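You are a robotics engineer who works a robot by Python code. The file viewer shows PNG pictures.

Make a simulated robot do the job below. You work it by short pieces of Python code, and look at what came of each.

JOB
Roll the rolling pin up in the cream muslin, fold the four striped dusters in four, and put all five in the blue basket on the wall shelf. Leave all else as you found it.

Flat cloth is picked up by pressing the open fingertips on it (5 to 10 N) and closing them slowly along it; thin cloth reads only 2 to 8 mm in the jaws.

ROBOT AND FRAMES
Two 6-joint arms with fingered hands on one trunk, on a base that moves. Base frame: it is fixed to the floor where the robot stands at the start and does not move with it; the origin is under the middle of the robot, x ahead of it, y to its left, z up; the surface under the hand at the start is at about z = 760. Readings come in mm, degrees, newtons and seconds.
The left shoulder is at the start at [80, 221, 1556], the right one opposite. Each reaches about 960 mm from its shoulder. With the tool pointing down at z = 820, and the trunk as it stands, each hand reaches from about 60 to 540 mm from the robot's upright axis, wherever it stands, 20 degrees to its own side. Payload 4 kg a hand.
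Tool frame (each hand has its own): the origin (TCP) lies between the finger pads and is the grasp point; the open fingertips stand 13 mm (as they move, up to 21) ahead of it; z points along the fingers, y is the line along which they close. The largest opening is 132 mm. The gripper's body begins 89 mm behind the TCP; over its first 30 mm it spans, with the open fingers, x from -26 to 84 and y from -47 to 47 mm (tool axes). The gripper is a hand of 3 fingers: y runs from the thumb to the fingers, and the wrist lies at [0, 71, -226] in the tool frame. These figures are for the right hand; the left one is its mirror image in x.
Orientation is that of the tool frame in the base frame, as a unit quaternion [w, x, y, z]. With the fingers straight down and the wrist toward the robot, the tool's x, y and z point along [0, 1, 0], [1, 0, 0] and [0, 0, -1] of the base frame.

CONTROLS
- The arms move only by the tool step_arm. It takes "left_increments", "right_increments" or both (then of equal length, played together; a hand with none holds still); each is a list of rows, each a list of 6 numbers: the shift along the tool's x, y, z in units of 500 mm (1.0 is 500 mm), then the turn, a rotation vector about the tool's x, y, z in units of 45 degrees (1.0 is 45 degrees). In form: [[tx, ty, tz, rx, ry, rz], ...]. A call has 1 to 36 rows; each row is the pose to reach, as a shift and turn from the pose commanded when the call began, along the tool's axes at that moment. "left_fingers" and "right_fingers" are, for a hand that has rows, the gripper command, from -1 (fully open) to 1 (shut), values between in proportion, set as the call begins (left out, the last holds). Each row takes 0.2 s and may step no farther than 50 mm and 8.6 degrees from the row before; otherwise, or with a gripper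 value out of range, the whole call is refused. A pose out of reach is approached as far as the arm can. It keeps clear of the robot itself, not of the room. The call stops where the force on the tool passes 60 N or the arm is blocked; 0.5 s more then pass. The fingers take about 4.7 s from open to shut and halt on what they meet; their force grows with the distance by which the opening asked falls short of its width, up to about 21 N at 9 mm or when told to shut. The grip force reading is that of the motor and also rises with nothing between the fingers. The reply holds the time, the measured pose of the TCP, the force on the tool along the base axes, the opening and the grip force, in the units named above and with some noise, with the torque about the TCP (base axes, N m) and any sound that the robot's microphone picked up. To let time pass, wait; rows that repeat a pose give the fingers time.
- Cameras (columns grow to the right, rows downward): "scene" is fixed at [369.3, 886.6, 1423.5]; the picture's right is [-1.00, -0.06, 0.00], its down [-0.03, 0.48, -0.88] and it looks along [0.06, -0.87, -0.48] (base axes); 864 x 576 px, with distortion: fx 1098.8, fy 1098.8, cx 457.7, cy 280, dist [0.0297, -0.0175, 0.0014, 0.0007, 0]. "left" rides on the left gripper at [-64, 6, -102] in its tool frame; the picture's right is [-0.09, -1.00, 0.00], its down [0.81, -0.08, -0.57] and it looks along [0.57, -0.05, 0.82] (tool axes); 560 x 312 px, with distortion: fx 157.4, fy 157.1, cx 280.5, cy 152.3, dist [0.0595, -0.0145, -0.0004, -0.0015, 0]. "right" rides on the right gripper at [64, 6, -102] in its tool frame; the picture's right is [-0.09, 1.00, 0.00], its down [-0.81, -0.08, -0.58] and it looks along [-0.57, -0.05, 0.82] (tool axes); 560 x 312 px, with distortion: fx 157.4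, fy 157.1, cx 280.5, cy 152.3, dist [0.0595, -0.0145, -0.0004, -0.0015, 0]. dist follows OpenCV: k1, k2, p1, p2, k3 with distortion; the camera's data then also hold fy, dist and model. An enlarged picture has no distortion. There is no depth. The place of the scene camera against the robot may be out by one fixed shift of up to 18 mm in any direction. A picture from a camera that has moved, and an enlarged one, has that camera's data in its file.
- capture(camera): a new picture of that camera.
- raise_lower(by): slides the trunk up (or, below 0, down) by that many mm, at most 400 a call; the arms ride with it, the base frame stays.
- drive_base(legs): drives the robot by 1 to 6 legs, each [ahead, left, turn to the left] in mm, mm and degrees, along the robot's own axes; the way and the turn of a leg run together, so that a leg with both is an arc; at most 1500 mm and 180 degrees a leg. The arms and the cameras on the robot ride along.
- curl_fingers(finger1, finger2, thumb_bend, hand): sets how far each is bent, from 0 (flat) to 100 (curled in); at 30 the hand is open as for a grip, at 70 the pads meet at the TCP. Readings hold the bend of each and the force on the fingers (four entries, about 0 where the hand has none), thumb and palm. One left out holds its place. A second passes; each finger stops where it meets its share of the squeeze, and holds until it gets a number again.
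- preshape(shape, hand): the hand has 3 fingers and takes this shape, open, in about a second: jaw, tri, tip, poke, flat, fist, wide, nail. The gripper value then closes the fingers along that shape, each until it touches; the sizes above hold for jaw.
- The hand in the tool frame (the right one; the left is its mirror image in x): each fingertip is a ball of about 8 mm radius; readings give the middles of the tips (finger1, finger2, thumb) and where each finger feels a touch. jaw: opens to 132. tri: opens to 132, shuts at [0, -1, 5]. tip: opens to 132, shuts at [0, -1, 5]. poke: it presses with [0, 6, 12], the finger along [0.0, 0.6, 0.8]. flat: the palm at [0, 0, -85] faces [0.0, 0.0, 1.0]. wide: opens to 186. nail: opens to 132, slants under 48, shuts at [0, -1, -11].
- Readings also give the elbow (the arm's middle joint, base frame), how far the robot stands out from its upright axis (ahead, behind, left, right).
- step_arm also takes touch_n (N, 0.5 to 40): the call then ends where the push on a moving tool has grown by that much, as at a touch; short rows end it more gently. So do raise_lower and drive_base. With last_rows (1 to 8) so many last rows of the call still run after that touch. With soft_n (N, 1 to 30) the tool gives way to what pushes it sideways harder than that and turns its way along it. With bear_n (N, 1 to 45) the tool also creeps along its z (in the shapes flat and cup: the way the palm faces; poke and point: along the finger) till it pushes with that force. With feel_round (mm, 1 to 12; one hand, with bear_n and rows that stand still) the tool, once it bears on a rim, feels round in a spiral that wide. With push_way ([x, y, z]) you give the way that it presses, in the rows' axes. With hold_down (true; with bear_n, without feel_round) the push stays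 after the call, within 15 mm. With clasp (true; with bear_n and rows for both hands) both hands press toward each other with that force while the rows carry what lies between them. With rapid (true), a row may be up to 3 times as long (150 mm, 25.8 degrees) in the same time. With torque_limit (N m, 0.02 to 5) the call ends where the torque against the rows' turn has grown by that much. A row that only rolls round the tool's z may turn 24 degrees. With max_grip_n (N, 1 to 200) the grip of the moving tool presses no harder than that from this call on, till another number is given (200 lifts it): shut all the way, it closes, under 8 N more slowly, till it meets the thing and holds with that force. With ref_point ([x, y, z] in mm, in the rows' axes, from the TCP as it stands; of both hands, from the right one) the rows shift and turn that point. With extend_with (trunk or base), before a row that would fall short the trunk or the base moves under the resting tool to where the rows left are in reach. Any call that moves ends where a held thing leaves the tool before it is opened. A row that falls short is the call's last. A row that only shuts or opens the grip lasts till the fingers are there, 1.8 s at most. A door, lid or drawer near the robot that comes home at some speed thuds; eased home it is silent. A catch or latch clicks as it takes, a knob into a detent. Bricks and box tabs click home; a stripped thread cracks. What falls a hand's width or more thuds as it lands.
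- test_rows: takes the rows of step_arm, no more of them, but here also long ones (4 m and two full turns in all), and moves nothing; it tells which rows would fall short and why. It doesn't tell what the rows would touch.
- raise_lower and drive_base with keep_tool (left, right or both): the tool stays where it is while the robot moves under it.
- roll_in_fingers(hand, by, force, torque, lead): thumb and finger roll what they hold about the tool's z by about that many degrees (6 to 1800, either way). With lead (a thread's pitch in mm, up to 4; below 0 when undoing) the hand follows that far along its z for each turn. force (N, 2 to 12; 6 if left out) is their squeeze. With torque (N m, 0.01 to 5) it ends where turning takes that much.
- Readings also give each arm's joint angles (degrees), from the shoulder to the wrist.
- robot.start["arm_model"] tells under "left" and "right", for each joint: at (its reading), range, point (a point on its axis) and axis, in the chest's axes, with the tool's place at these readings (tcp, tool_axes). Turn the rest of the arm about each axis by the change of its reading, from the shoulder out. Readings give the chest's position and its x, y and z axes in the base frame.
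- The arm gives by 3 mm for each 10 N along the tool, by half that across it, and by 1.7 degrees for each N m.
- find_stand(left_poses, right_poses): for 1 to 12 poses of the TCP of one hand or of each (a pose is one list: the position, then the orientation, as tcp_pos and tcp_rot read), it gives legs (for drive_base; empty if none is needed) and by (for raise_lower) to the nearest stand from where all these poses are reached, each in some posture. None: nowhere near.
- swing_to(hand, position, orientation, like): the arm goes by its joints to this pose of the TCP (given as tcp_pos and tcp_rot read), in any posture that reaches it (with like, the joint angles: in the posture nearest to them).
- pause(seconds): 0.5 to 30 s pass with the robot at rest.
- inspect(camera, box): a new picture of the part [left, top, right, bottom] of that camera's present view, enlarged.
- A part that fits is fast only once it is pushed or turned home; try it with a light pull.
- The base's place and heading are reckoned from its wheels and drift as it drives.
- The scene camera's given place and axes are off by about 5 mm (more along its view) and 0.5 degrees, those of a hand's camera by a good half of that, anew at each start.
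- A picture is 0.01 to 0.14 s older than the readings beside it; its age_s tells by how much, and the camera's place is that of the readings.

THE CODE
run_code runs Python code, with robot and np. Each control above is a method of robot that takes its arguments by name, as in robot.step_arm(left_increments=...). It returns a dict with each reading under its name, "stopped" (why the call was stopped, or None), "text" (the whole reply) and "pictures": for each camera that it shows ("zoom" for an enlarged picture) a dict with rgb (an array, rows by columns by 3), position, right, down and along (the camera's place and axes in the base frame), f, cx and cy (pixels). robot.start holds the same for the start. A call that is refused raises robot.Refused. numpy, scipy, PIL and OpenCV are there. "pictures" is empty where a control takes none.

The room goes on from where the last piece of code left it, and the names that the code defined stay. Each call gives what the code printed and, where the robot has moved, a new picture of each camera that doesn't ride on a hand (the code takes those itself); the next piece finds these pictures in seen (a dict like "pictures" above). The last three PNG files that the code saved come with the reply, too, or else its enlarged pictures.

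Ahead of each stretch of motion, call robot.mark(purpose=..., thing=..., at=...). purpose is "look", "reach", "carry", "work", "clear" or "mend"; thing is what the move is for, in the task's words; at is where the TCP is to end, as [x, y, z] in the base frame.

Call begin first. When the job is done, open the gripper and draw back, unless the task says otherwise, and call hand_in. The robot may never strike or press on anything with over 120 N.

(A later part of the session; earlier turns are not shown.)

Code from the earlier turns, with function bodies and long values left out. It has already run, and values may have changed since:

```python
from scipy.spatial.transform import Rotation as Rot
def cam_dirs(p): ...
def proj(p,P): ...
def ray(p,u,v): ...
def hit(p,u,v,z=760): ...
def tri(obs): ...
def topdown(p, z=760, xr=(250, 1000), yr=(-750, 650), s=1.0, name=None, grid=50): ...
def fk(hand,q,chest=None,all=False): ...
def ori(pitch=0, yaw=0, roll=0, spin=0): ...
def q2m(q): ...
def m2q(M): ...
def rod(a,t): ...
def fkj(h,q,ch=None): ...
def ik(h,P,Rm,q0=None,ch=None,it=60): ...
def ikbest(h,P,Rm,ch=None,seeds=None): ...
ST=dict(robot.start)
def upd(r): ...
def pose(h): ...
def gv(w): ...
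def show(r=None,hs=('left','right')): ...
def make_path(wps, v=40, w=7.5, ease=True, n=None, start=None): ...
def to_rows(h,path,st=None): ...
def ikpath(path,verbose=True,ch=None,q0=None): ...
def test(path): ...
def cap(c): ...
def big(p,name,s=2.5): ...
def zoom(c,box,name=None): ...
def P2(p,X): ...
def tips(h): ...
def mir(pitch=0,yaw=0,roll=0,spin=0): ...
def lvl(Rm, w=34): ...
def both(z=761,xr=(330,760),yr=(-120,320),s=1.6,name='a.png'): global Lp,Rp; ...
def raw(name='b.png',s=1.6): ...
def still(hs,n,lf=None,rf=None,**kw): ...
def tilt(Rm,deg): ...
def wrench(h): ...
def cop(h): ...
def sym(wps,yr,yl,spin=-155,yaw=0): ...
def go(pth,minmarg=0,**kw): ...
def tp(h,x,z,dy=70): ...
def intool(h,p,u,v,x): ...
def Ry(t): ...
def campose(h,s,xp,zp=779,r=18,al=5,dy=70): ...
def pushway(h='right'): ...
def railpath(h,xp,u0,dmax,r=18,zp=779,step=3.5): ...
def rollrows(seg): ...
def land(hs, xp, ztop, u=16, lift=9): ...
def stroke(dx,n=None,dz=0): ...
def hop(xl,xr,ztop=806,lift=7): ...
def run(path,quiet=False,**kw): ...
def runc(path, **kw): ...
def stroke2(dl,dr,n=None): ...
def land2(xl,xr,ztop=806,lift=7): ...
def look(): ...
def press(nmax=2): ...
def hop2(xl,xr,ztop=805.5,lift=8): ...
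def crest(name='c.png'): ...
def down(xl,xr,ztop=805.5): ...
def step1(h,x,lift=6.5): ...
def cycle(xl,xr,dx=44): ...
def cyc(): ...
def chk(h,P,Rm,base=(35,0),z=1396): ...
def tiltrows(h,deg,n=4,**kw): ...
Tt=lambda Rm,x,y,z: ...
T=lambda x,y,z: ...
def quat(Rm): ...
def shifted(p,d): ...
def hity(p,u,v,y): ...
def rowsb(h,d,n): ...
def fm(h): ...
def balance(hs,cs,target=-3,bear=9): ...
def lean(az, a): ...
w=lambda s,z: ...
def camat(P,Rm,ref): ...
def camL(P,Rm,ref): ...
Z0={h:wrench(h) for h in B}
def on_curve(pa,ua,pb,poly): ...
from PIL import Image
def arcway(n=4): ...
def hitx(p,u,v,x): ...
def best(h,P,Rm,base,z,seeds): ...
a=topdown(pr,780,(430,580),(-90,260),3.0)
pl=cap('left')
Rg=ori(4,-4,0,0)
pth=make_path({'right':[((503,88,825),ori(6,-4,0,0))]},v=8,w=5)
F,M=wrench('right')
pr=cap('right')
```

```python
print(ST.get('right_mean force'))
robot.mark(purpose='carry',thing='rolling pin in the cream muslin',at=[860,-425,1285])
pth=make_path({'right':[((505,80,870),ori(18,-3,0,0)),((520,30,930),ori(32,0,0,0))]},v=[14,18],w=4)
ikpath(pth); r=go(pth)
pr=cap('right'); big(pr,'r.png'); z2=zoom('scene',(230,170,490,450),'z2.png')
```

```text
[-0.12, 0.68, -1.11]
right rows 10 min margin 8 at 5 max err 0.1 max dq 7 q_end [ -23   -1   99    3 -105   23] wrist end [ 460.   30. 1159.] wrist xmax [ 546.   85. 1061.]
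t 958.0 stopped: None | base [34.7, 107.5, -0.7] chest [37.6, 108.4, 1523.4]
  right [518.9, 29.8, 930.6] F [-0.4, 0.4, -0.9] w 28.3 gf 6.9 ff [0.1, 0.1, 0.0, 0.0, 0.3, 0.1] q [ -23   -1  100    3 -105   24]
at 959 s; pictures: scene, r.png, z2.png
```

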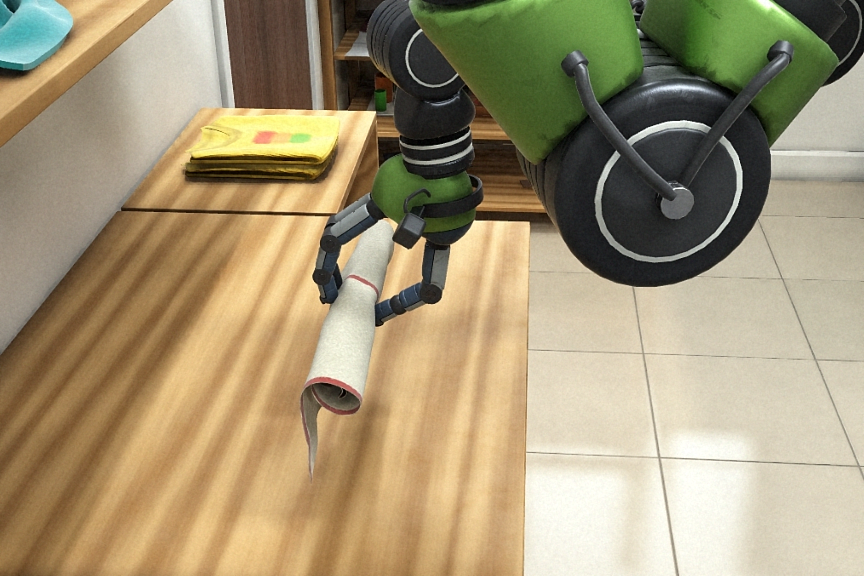

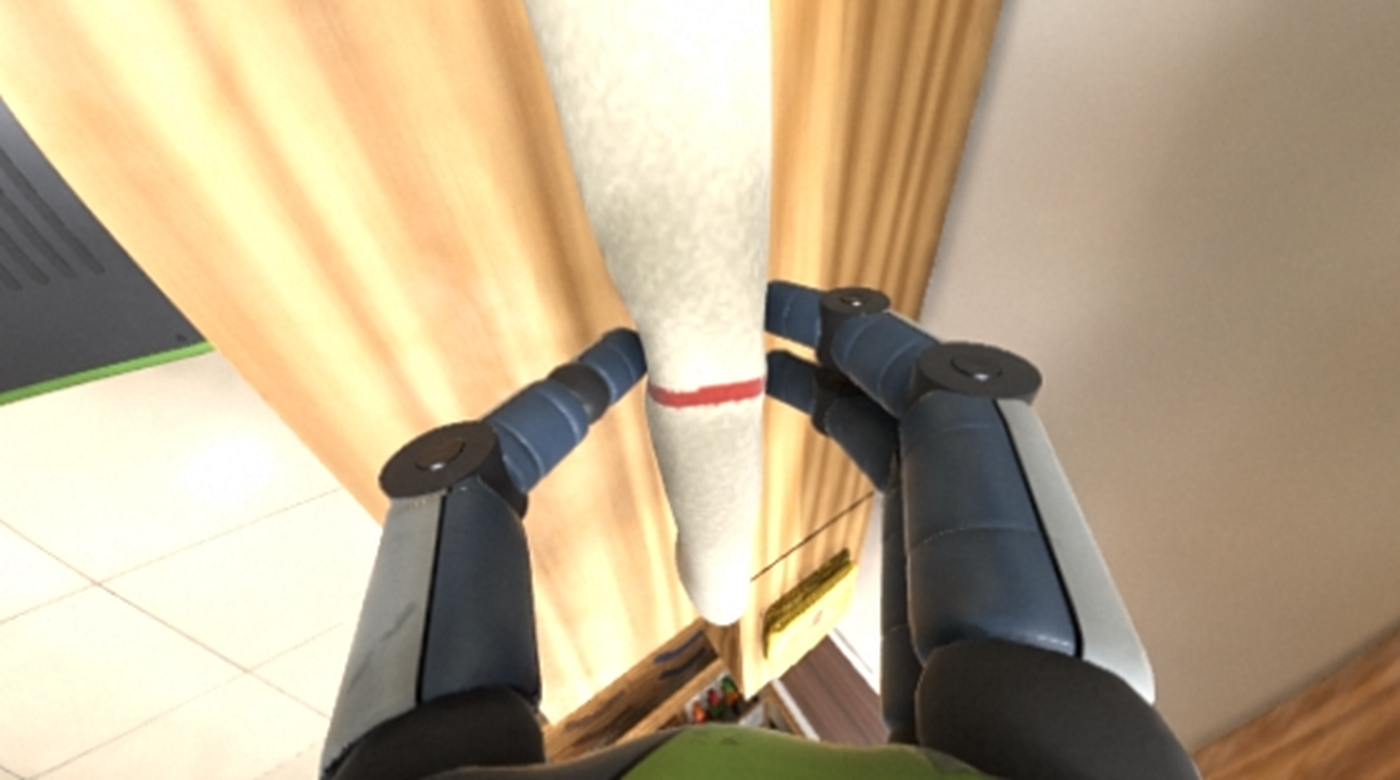

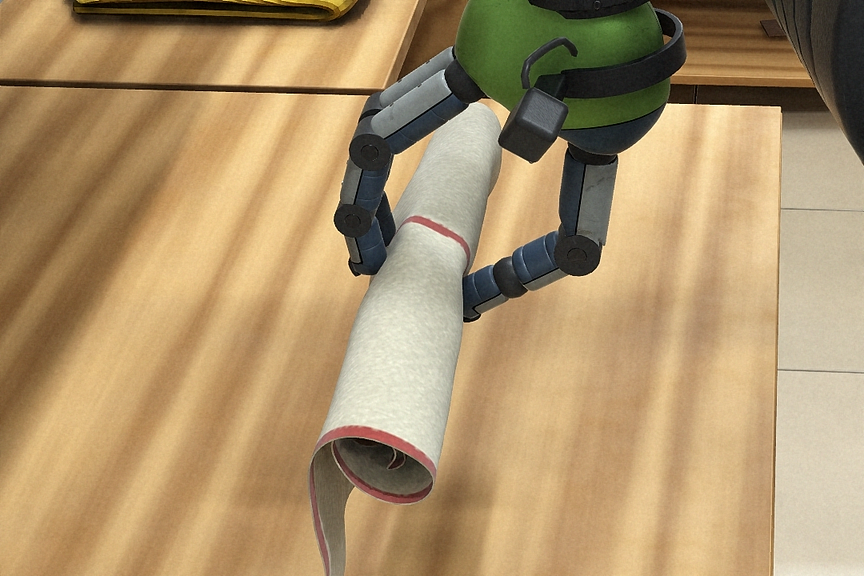

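```python
r=upd(robot.raise_lower(by=58))
r=upd(robot.drive_base(legs=[[4,-315,0]])); show(r)
pth=make_path({'right':[((555,-375,1150),ori(54,0,0,0)),((600,-425,1310),ori(76,0,0,0)),((690,-428,1335),ori(75,0,0,0))]},v=26,w=4)
ikpath(pth); r=go(pth)
pl=cap('left'); big(pl,'l.png'); pr=cap('right'); big(pr,'r.png')
```

```text
t 973.3 stopped: None | base [29.4, -209.0, -1.2] chest [34.8, -207.4, 1581.3]
  left [638.4, -16.1, 1468.4] F [-0.4, -1.0, 2.0] w 6.1 gf 0.0 ff [0.1, 0.0, 0.1, 0.0, 0.0, 0.0] q [  14   28  134   62 -105   94]
  right [515.1, -289.4, 988.4] F [2.0, 0.2, -0.2] w 28.2 gf 6.8 ff [0.4, 0.1, 0.0, 0.0, 0.0, 0.0] q [ -23   -1  100    3 -105   24]
right rows 20 min margin 9 at 14 max err 0.0 max dq 4 q_end [  -1   15  124    0 -104    0] wrist end [ 490. -428. 1462.] wrist xmax [ 490. -428. 1462.]
t 977.9 stopped: None | base [29.4, -208.8, -1.2] chest [35.7, -205.8, 1581.3]
  right [689.9, -426.7, 1335.8] F [-0.6, -1.1, -0.9] w 28.2 gf 7.3 ff [0.1, 0.1, 0.0, 0.1, 0.3, 0.0] q [  -2   14  125    0 -105    0]
at 979 s; pictures: scene, l.png, r.png
```

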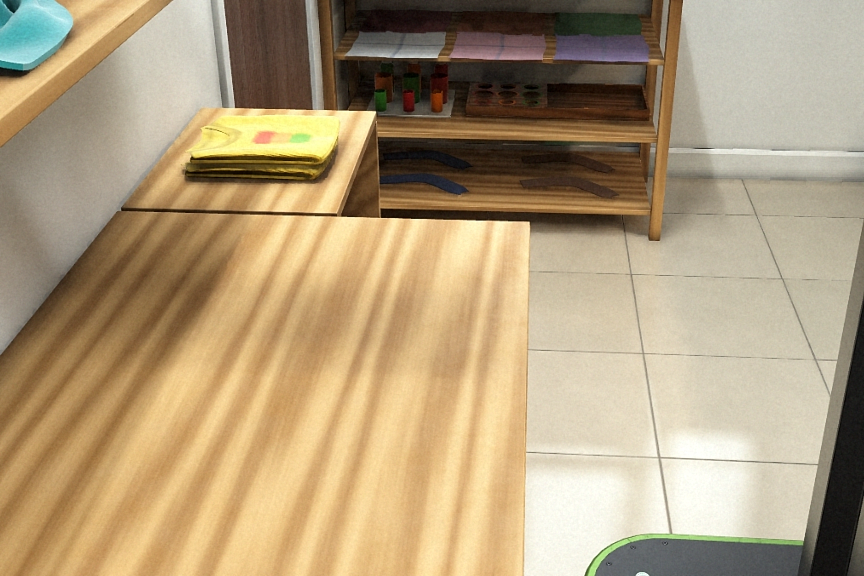

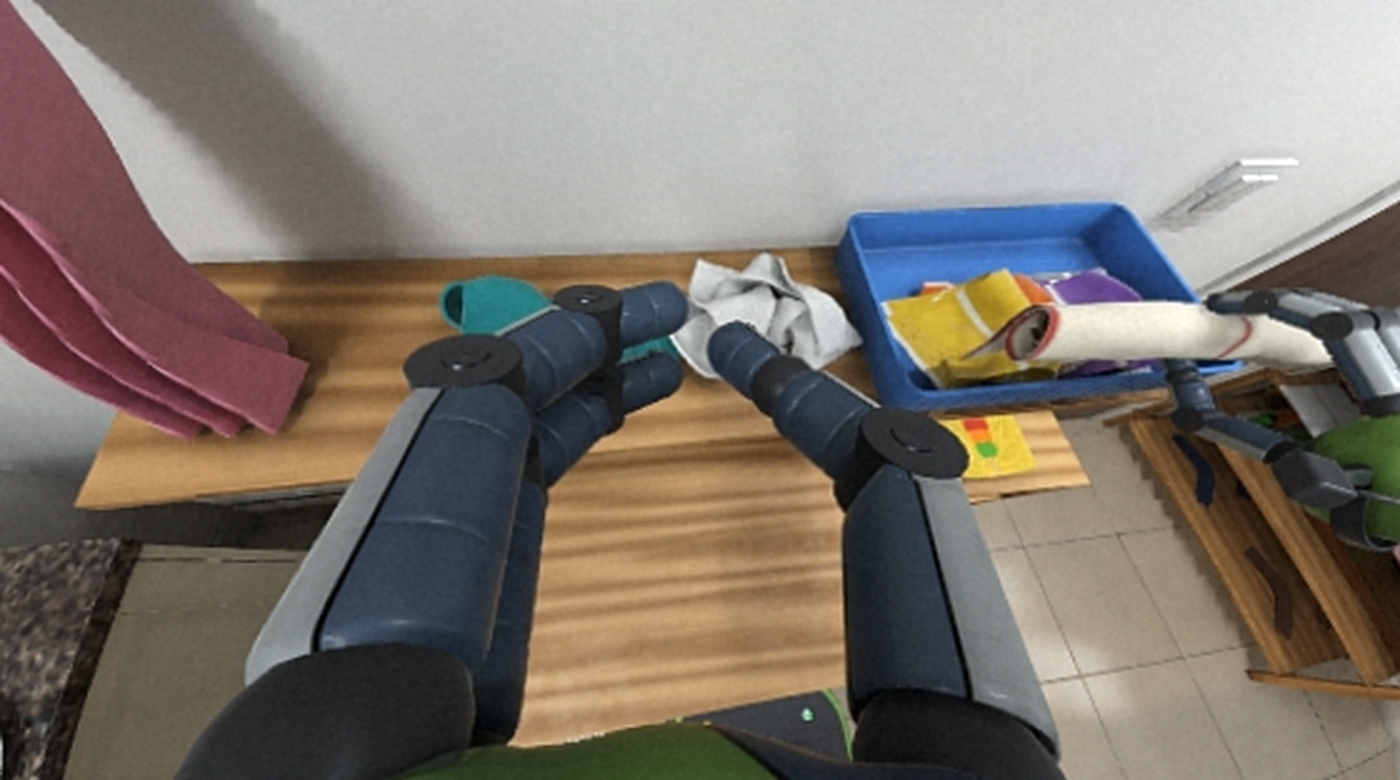

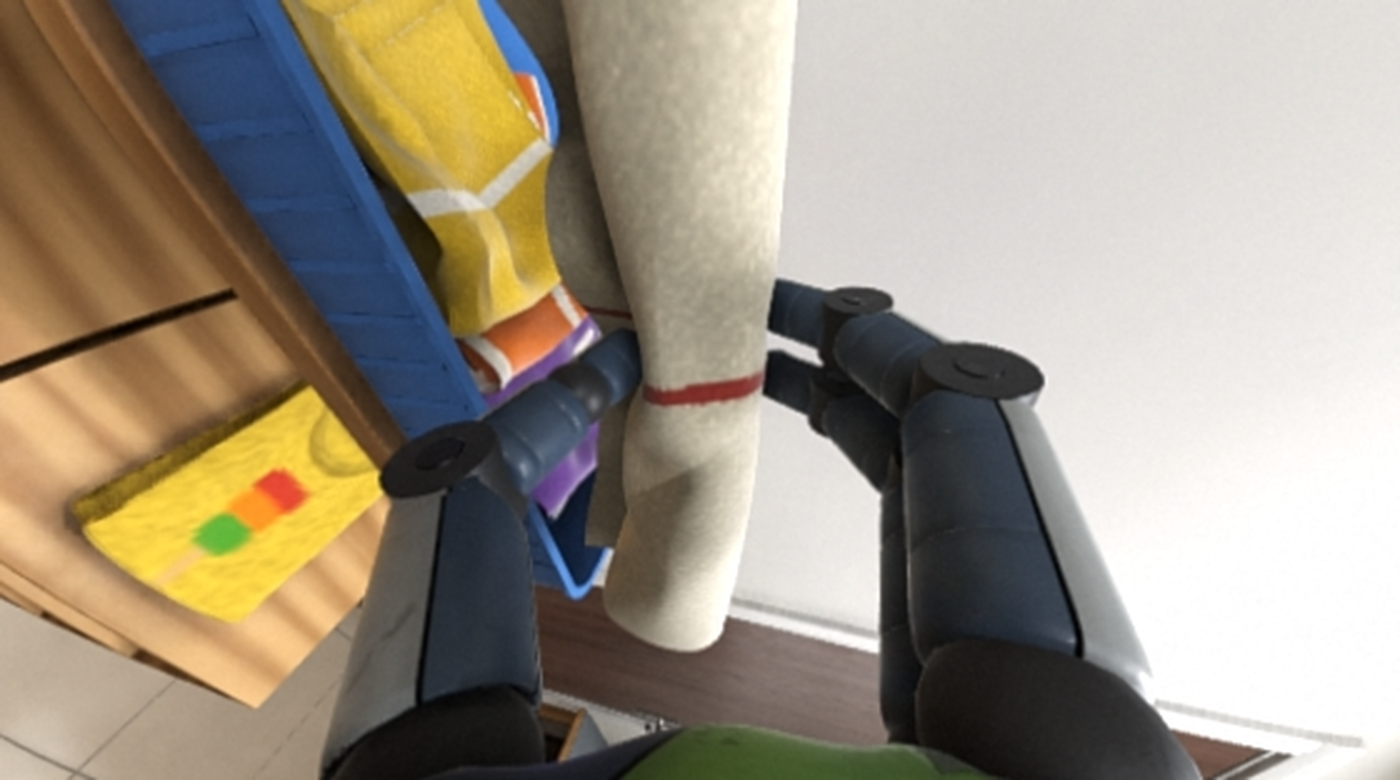

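```python
z3=zoom('left',(325,70,525,185),'z3.png')
a=topdown(z3,1238,(660,980),(-660,-210),2.0)
Image.fromarray(a).save('td.png')
P,Rm=pose('right')
print('left end',[np.round(hit(pl,1030/2.5,333/2.5,z)) for z in (1325,1335,1345)],'red',np.round(hit(pl,1250/2.5,330/2.5,1348)))
print('right end',[np.round(hitx(pr,665/2.5,650/2.5,x)) for x in (668,675,682)])
print('flap tip',[np.round(hitx(pl,961/2.5,360/2.5,x)) for x in (705,715,725)])
print('shelf back',np.round(hit(pl,800/2.5,247/2.5,1178)),np.round(hit(pl,500/2.5,255/2.5,1178)))
print('rim in right cam',[np.round(hit(pr,u/2.5,v/2.5,1238)) for u,v in [(272,2),(380,215),(480,410),(578,595)]])
```

```text
left end [array([ 709., -296., 1325.]), array([ 704., -284., 1335.]), array([ 699., -272., 1345.])] red [ 684. -438. 1348.]
right end [array([ 668., -590., 1308.]), array([ 675., -611., 1302.]), array([ 682., -632., 1297.])]
flap tip [array([ 705., -258., 1296.]), array([ 715., -280., 1273.]), array([ 725., -302., 1249.])]
shelf back [ 943. -216. 1178.] [ 952.  163. 1178.]
rim in right cam [array([ 695., -337., 1238.]), array([ 693., -384., 1238.]), array([ 691., -459., 1238.]), array([ 691., -611., 1238.])]
at 981 s; pictures: z3.png, td.png
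```

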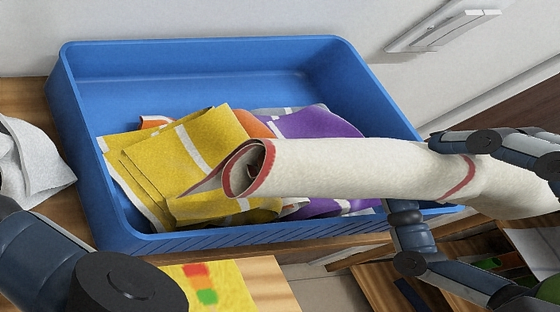

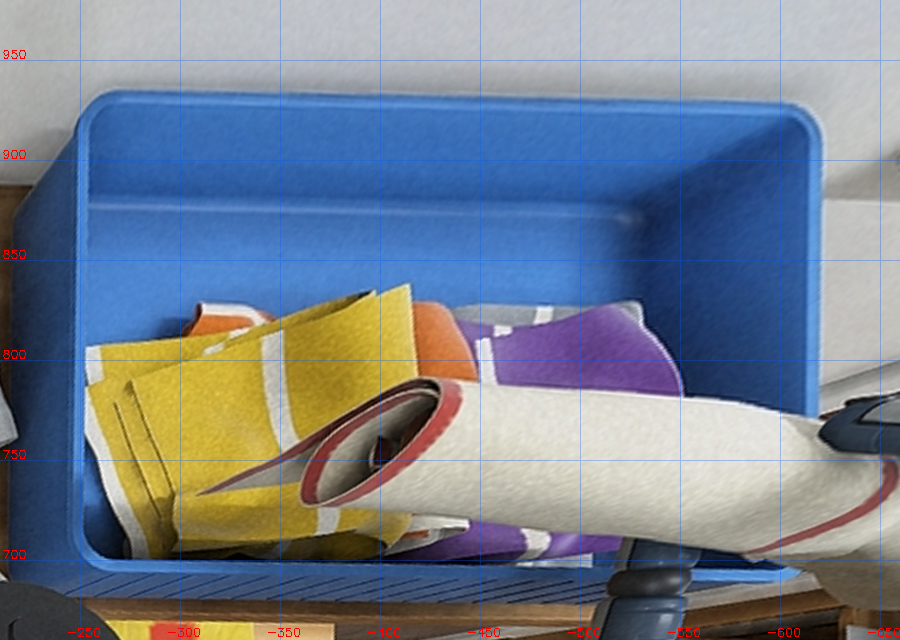

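```python
def oR(p,k=4): return ori(p,0,0,0)@Rot.from_euler('y',k,degrees=True).as_matrix()
robot.mark(purpose='carry',thing='rolling pin in the cream muslin',at=[884,-427,1220])
pth=make_path({'right':[((750,-427,1308),oR(67,3)),((792,-427,1279),oR(58)),((835,-427,1262),oR(49)),((870,-427,1254),oR(43)),((882,-427,1248),oR(40))]},v=[18,16,14,12,9],w=3)
ikpath(pth); r=go(pth)
pl=cap('left'); z3=zoom('left',(330,60,500,170),'z3.png'); pr=cap('right'); big(pr,'r.png')
```

```text
right rows 17 min margin 6 at 10 max err 0.0 max dq 7 q_end [   0   60   43    3 -103   -3] wrist end [ 791. -443. 1466.] wrist xmax [ 791. -443. 1466.]
t 985.3 stopped: None | base [29.4, -208.8, -1.2] chest [37.2, -205.9, 1581.3]
  right [882.0, -427.4, 1248.2] F [-0.2, 0.2, -0.5] w 28.2 gf 6.9 ff [0.2, 0.1, 0.1, 0.1, 0.1, 0.0] q [   0   58   47    3 -105   -3]
at 986 s; pictures: scene, z3.png, r.png
```

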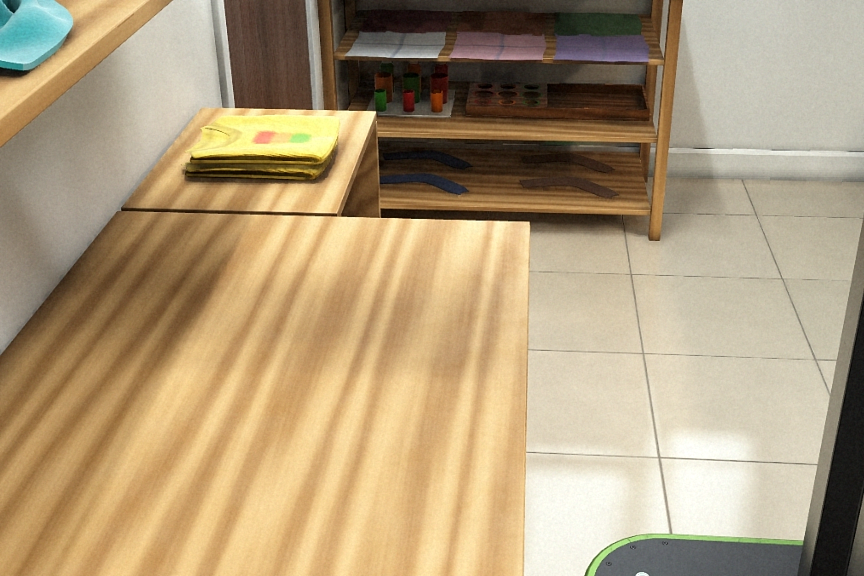

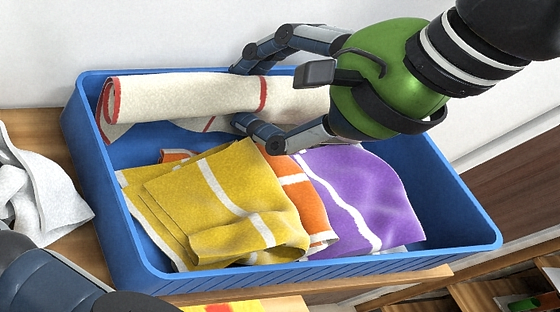

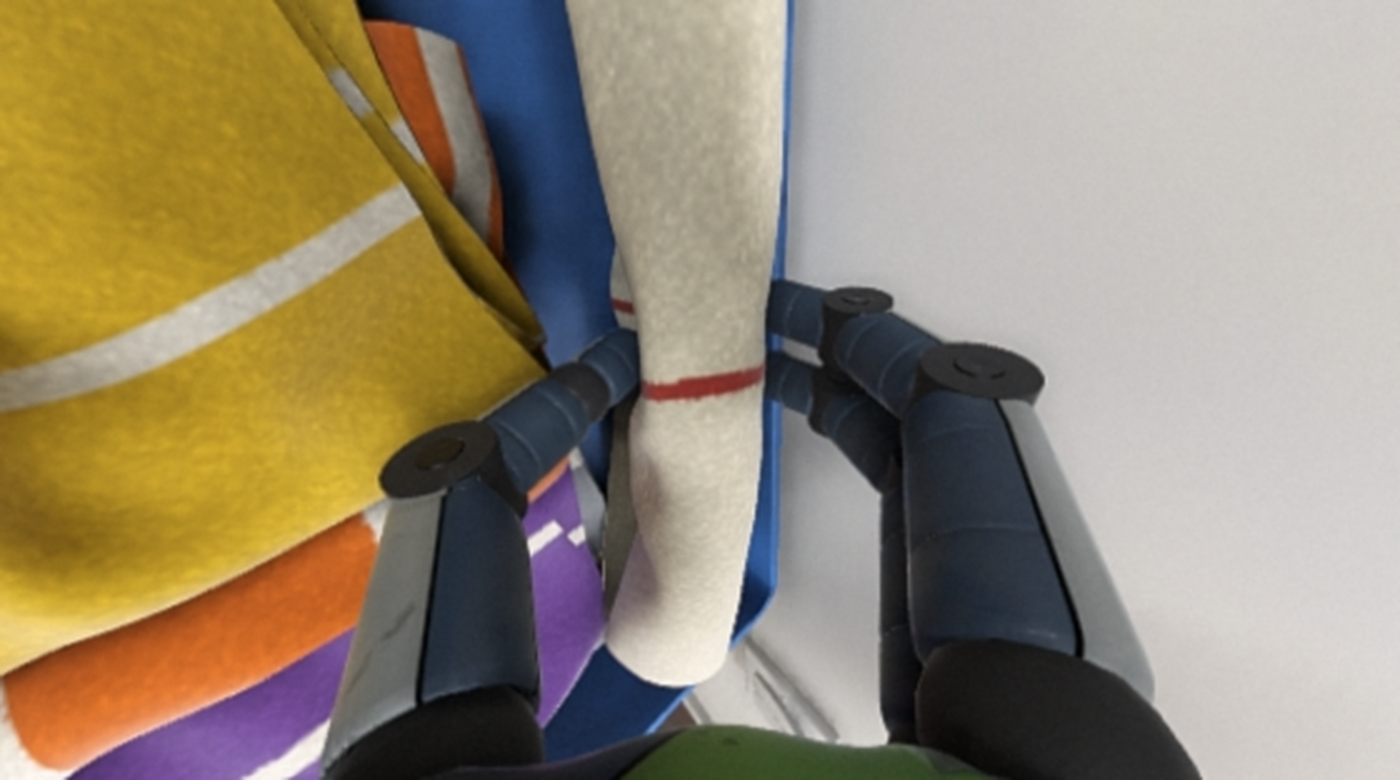

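```python
print('flap mid',tri([(z3,204,132),(pr,612/2.5,303/2.5)]))
print('flap left',[np.round(hit(z3,108,143,z)) for z in (1183,1195)])
print('left end',[np.round(hit(z3,112,100,z)) for z in (1235,1245)])
print('right end',[np.round(hit(pr,668/2.5,680/2.5,z)) for z in (1250,1260,1270)],[np.round(hit(pr,607/2.5,635/2.5,z)) for z in (1230,1240)])
print('back rim',[np.round(hit(pr,u/2.5,v/2.5,1238)) for u,v in [(793,5),(778,400),(775,590),(700,688)]])
print('duster edge',[np.round(hit(pr,u/2.5,v/2.5,z)) for u,v,z in [(500,200,1190),(545,370,1226),(603,520,1195),(605,620,1220)]])
```

```text
flap mid (array([ 888.38575893, -425.73152773, 1181.57052514]), [0.35914223582541843, 0.35914223582574956])
flap left [array([ 881., -300., 1183.]), array([ 872., -291., 1195.])]
left end [array([ 895., -283., 1235.]), array([ 886., -275., 1245.])]
right end [array([ 844., -569., 1250.]), array([ 841., -545., 1260.]), array([ 838., -522., 1270.])] [array([ 831., -544., 1230.]), array([ 830., -528., 1240.])]
back rim [array([ 934., -343., 1238.]), array([ 930., -472., 1238.]), array([ 928., -614., 1238.]), array([ 864., -634., 1238.])]
duster edge [array([ 856., -381., 1190.]), array([ 843., -422., 1226.]), array([ 853., -523., 1195.]), array([ 834., -551., 1220.])]
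at 986 s; pictures: none, as the robot has not moved
```

```python
Rz=lambda a:Rot.from_euler('z',a,degrees=True).as_matrix()
pth=make_path({'right':[((887,-428,1238),Rz(4)@oR(38.5,3)),((887,-428,1216),Rz(5)@oR(36,3))]},v=5,w=2)
ikpath(pth); r=go(pth,touch_n=5)
pl=cap('left'); z3=zoom('left',(330,60,500,170),'z3.png'); pr=cap('right'); big(pr,'r.png'); print(tips('right'))
```

```text
right rows 9 min margin 12 at 0 max err 0.0 max dq 4 q_end [  0  70  18   2 -93  -8] wrist end [ 813. -446. 1440.] wrist xmax [ 813. -446. 1440.]
t 990.0 stopped: None | base [29.4, -208.8, -1.2] chest [37.2, -205.9, 1581.2]
  right [888.0, -428.5, 1215.7] F [-1.0, 0.1, -1.2] w 28.1 gf 7.0 ff [0.1, 0.1, 0.1, 0.0, 0.2, 0.1] q [  0  67  24   2 -96  -8]
[[ 909.4897805  -414.83317001 1224.92155584]
 [ 910.19770371 -438.59794664 1224.1251661 ]
 [ 870.11980452 -429.4575177  1197.59000913]]
at 990 s; pictures: scene, z3.png, r.png
```

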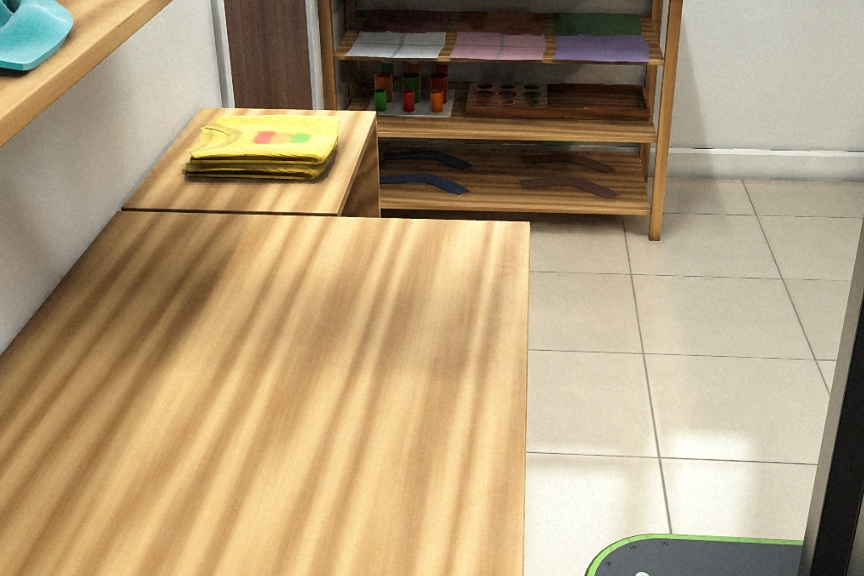

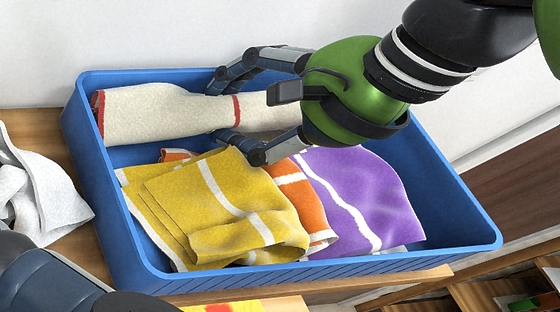

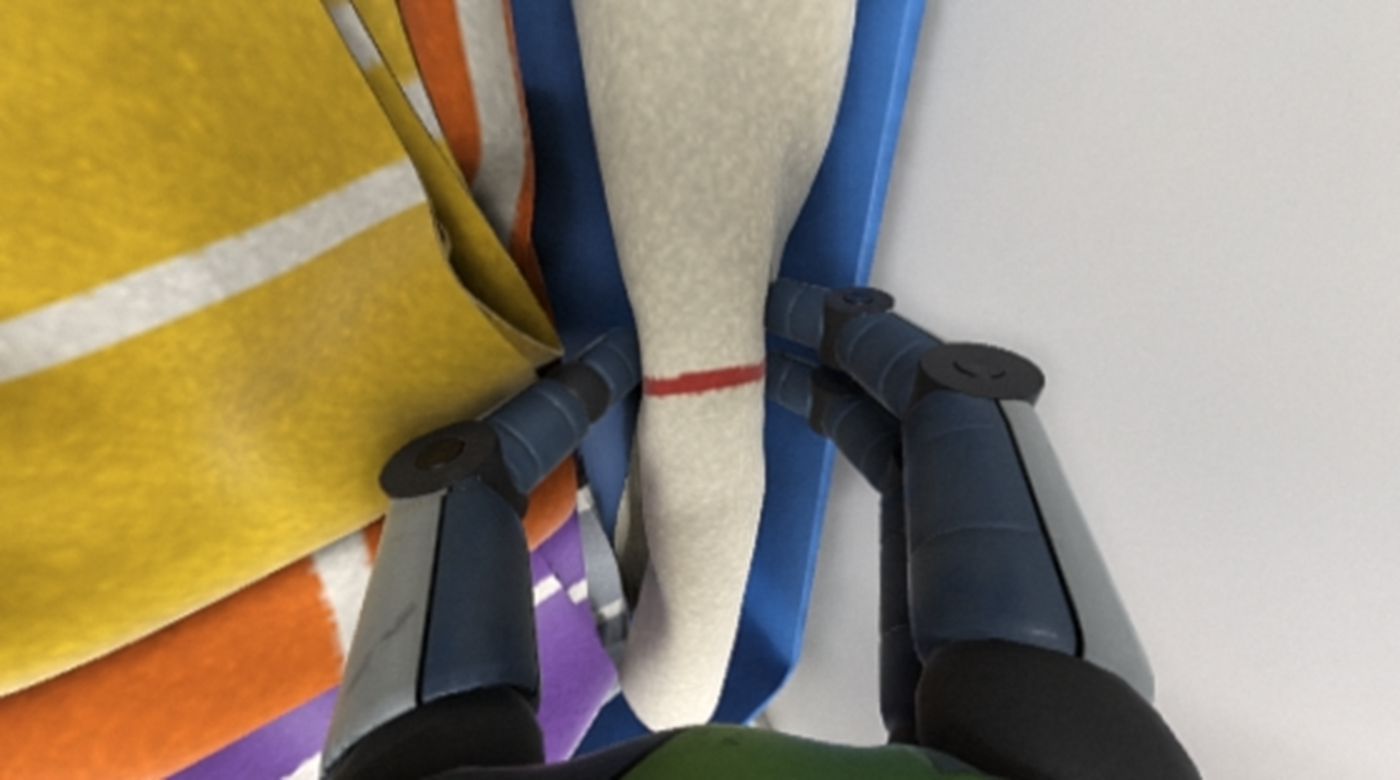

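```python
pth=make_path({'right':[((887,-428.5,1213),Rz(5)@oR(36,3))]},v=3,w=2,ease=False)
r=go(pth,quiet=True)
robot.mark(purpose='clear',thing='rolling pin in the cream muslin',at=[800,-430,1310])
r=still(['right'],5,rf=46)
print(tips('right'))
pl=cap('left'); z3=zoom('left',(330,60,500,170),'z3.png'); pr=cap('right'); big(pr,'r.png')
```

```text
t 995.9 stopped: None | base [29.4, -208.8, -1.2] chest [37.0, -205.9, 1581.3]
  right [885.3, -428.5, 1213.5] F [0.9, -0.5, 1.4] w 46.9 gf 0.1 ff [0.0, 0.1, 0.0, 0.0, 0.1, 0.1] q [  0  65  28   2 -97  -9]
[[ 911.43166218 -413.27775222 1228.34888562]
 [ 914.65150376 -437.16300047 1227.82206864]
 [ 861.11552719 -430.65727256 1191.64576814]]
at 996 s; pictures: scene, z3.png, r.png
```

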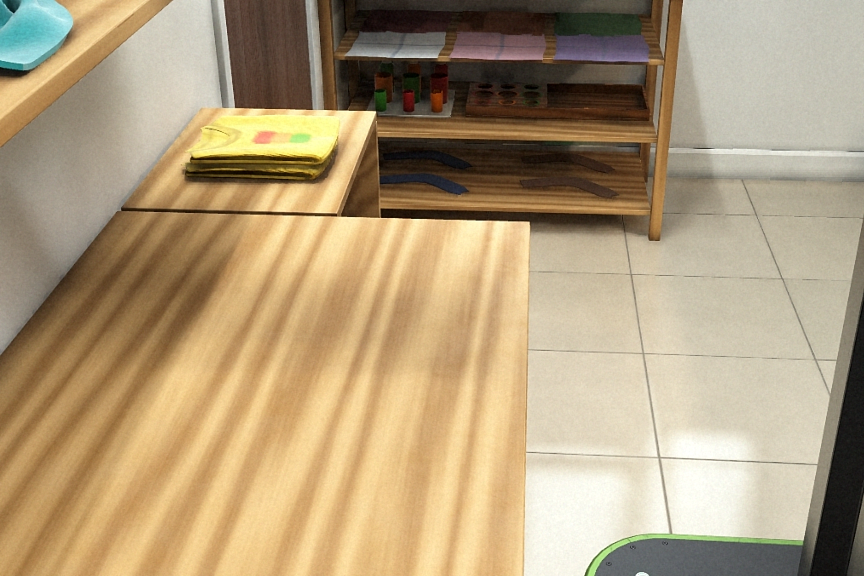

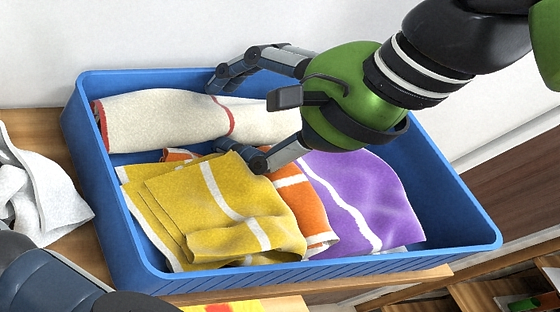

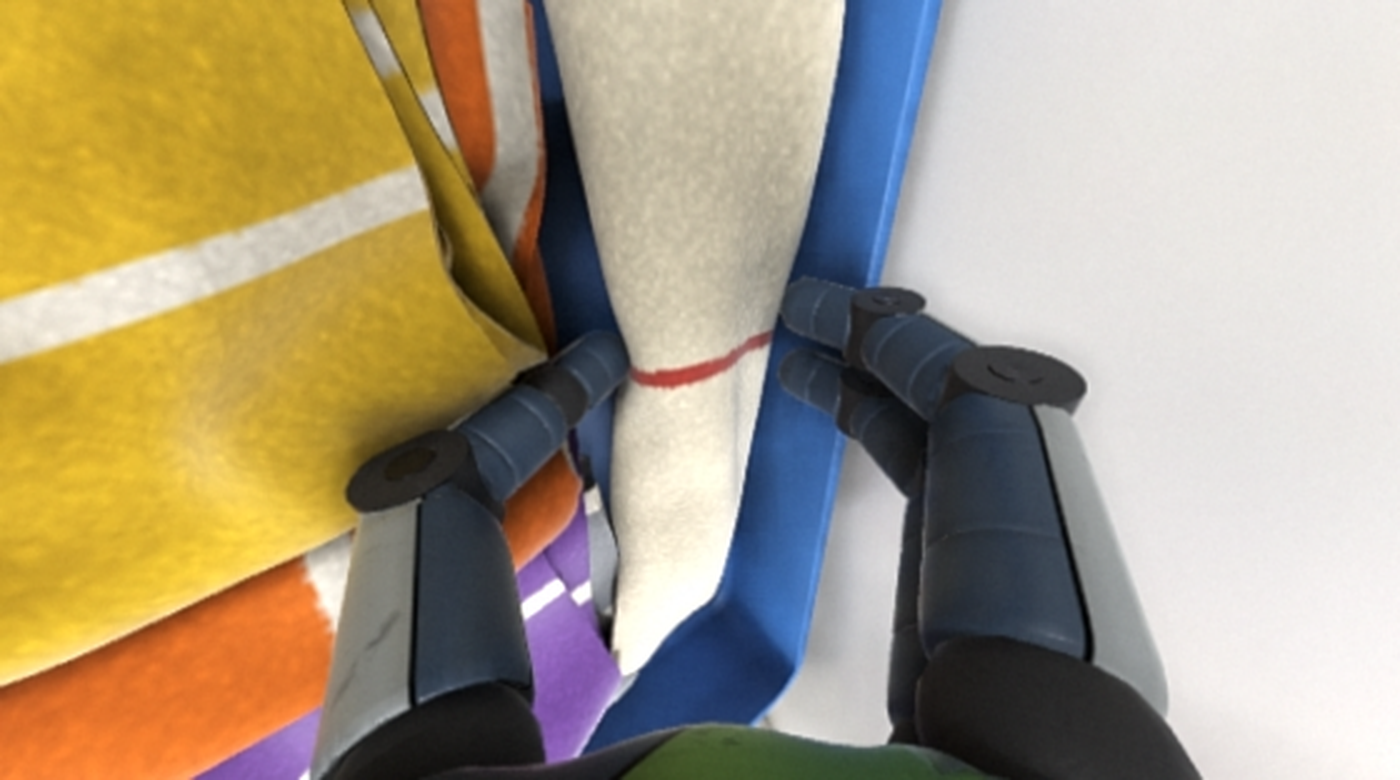

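```python
pth=make_path({'right':[((883,-428.5,1250),Rz(4)@oR(40,2)),((850,-432,1290),oR(54,0)),((790,-436,1325),oR(66,0))]},v=[10,20,24],w=4)
ikpath(pth); r=go(pth)
pl=cap('left'); z3=zoom('left',(335,70,475,165),'z3.png'); pr=cap('right'); big(pr,'r.png')
a=topdown(z3,1200,(690,950),(-630,-240),2.5)
Image.fromarray(a).save('td.png')
```

```text
right rows 13 min margin 8 at 8 max err 0.1 max dq 9 q_end [   0   31  101    0 -106   -1] wrist end [ 613. -436. 1481.] wrist xmax [ 809. -447. 1440.]
t 999.8 stopped: None | base [29.4, -208.8, -1.2] chest [36.1, -205.8, 1581.3]
  right [789.6, -434.8, 1324.4] F [0.3, -1.0, 1.0] w 45.6 gf 0.1 ff [0.1, 0.1, 0.0, 0.1, 0.0, 0.1] q [  -1   31  102    0 -107    0]
at 1000 s; pictures: scene, z3.png, r.png, td.png
```

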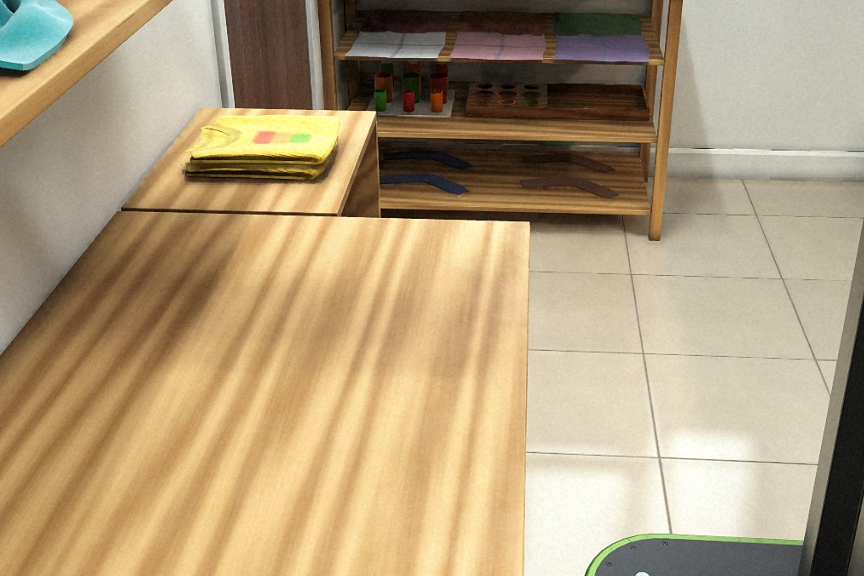

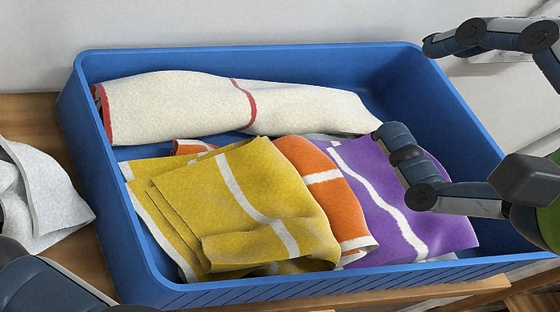

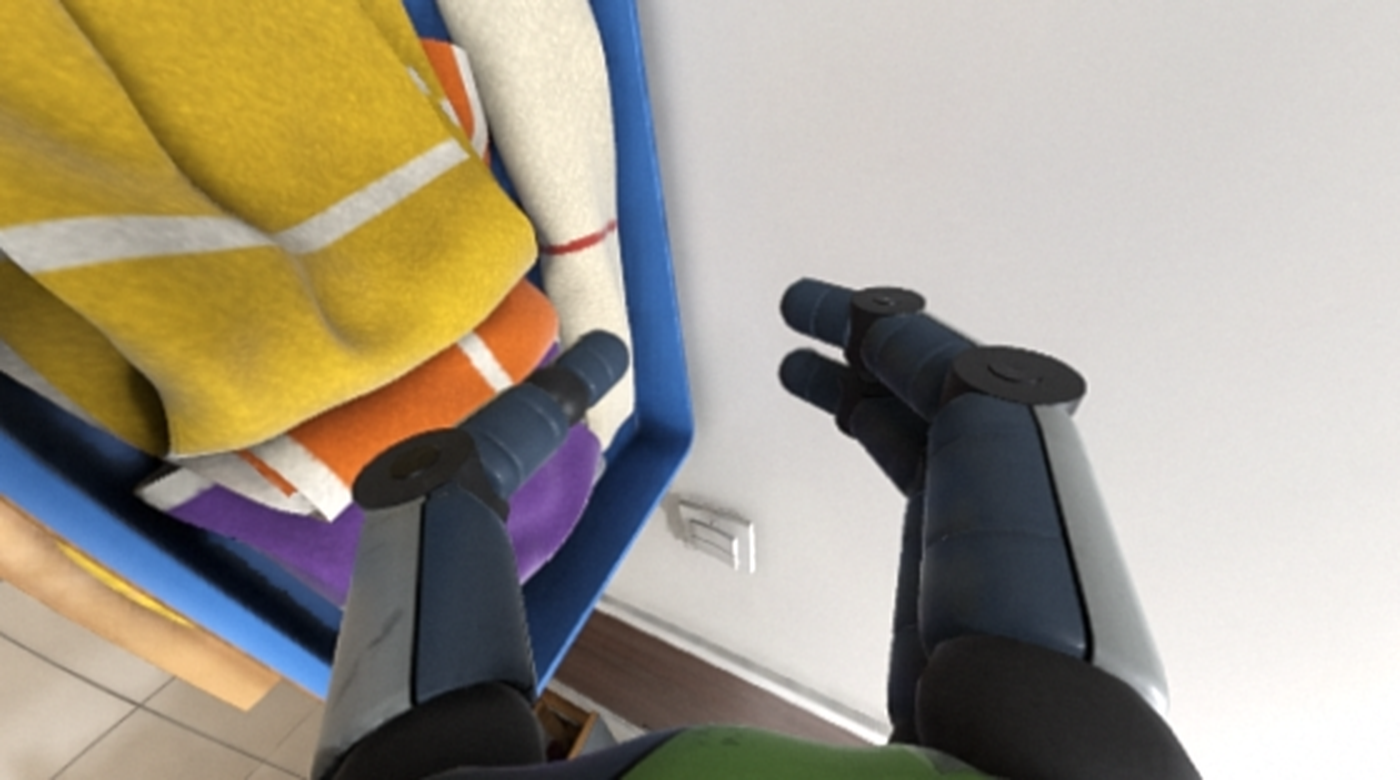

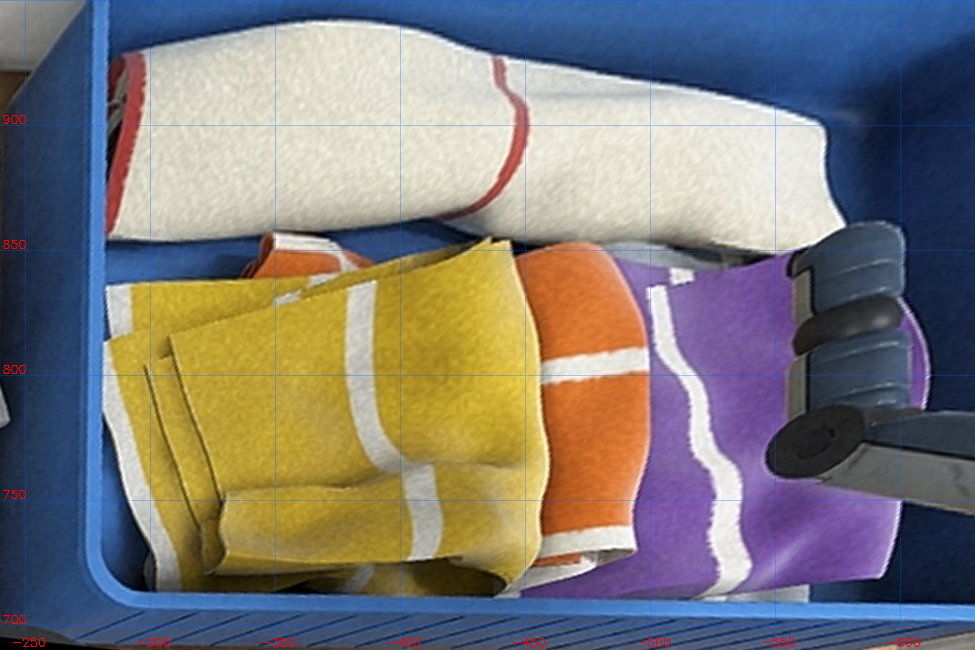

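```python
z3=zoom('left',(345,80,395,120),'z3.png'); z1=zoom('right',(170,0,290,200),'z1.png'); z4=zoom('left',(380,80,450,125),'z4.png')
for uv in [(600,40),(612,120),(618,225),(630,330),(634,415)]:
    print(on_curve(pr,(uv[0]/2.5,uv[1]/2.5),pl,[(335+u/4,70+v*95/312) for u,v in [(100,84),(170,70),(230,78),(300,84),(357,92)]]))
```

```text
(array([ 904., -347., 1232.]), 0.0)
(array([ 920., -377., 1219.]), 0.3)
(array([ 933., -435., 1198.]), 0.0)
(array([ 889., -490., 1222.]), 0.1)
(array([ 931., -613., 1166.]), 4.2)
at 1000 s; pictures: z3.png, z1.png, z4.png
```

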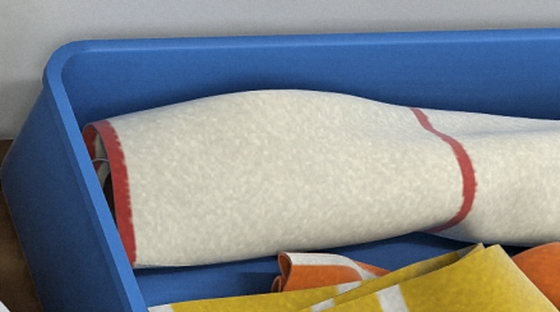

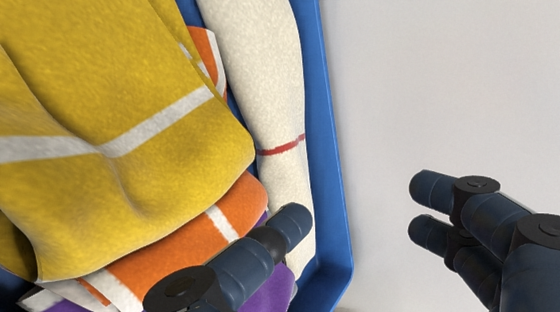

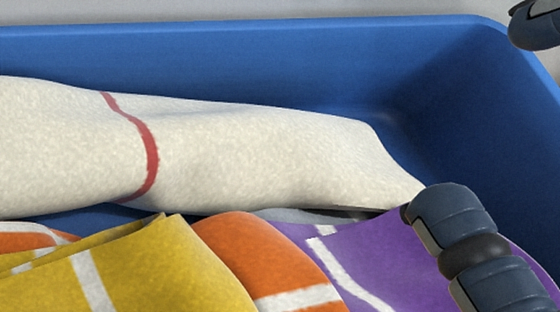

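```python
robot.mark(purpose='clear',thing='blue basket',at=[600,-436,1350])
PL,RL=pose('left')
pth=make_path({'right':[((700,-436,1350),ori(78,0,0,0)),((600,-436,1350),ori(84,0,0,0))],'left':[(PL,RL),(PL,RL)]},v=22,w=4)
ikpath(pth); r=go(pth,rf=110,lf=100)
pl=cap('left'); pr=cap('right')
big(pl,'l.png'); z3=zoom('left',(325,70,505,175),'z3.png'); big(pr,'r.png')
```

```text
right rows 11 min margin 5 at 10 max err 0.1 max dq 6 q_end [  0  -1 142   1 -96  -1] wrist end [ 383. -436. 1444.] wrist xmax [ 603. -435. 1481.]
left rows 11 min margin 10 at 0 max err 0.1 max dq 1 q_end [  14   28  134   62 -105   93] wrist end [ 460.   91. 1581.] wrist xmax [ 460.   91. 1581.]
t 1003.0 stopped: None | base [29.4, -208.8, -1.2] chest [34.6, -205.8, 1581.3]
  right [600.1, -436.8, 1349.5] F [0.0, -1.2, 1.9] w 110.2 gf 0.2 ff [0.0, 0.0, 0.0, 0.0, 0.0, 0.0] q [  1  -2 142   1 -96  -1]
  left [638.2, -14.7, 1468.4] F [-0.9, -0.8, 2.2] w 101.0 gf 0.0 ff [0.0, 0.0, 0.0, 0.1, 0.0, 0.1] q [  14   28  134   62 -105   94]
at 1003 s; pictures: scene, l.png, z3.png, r.png
```

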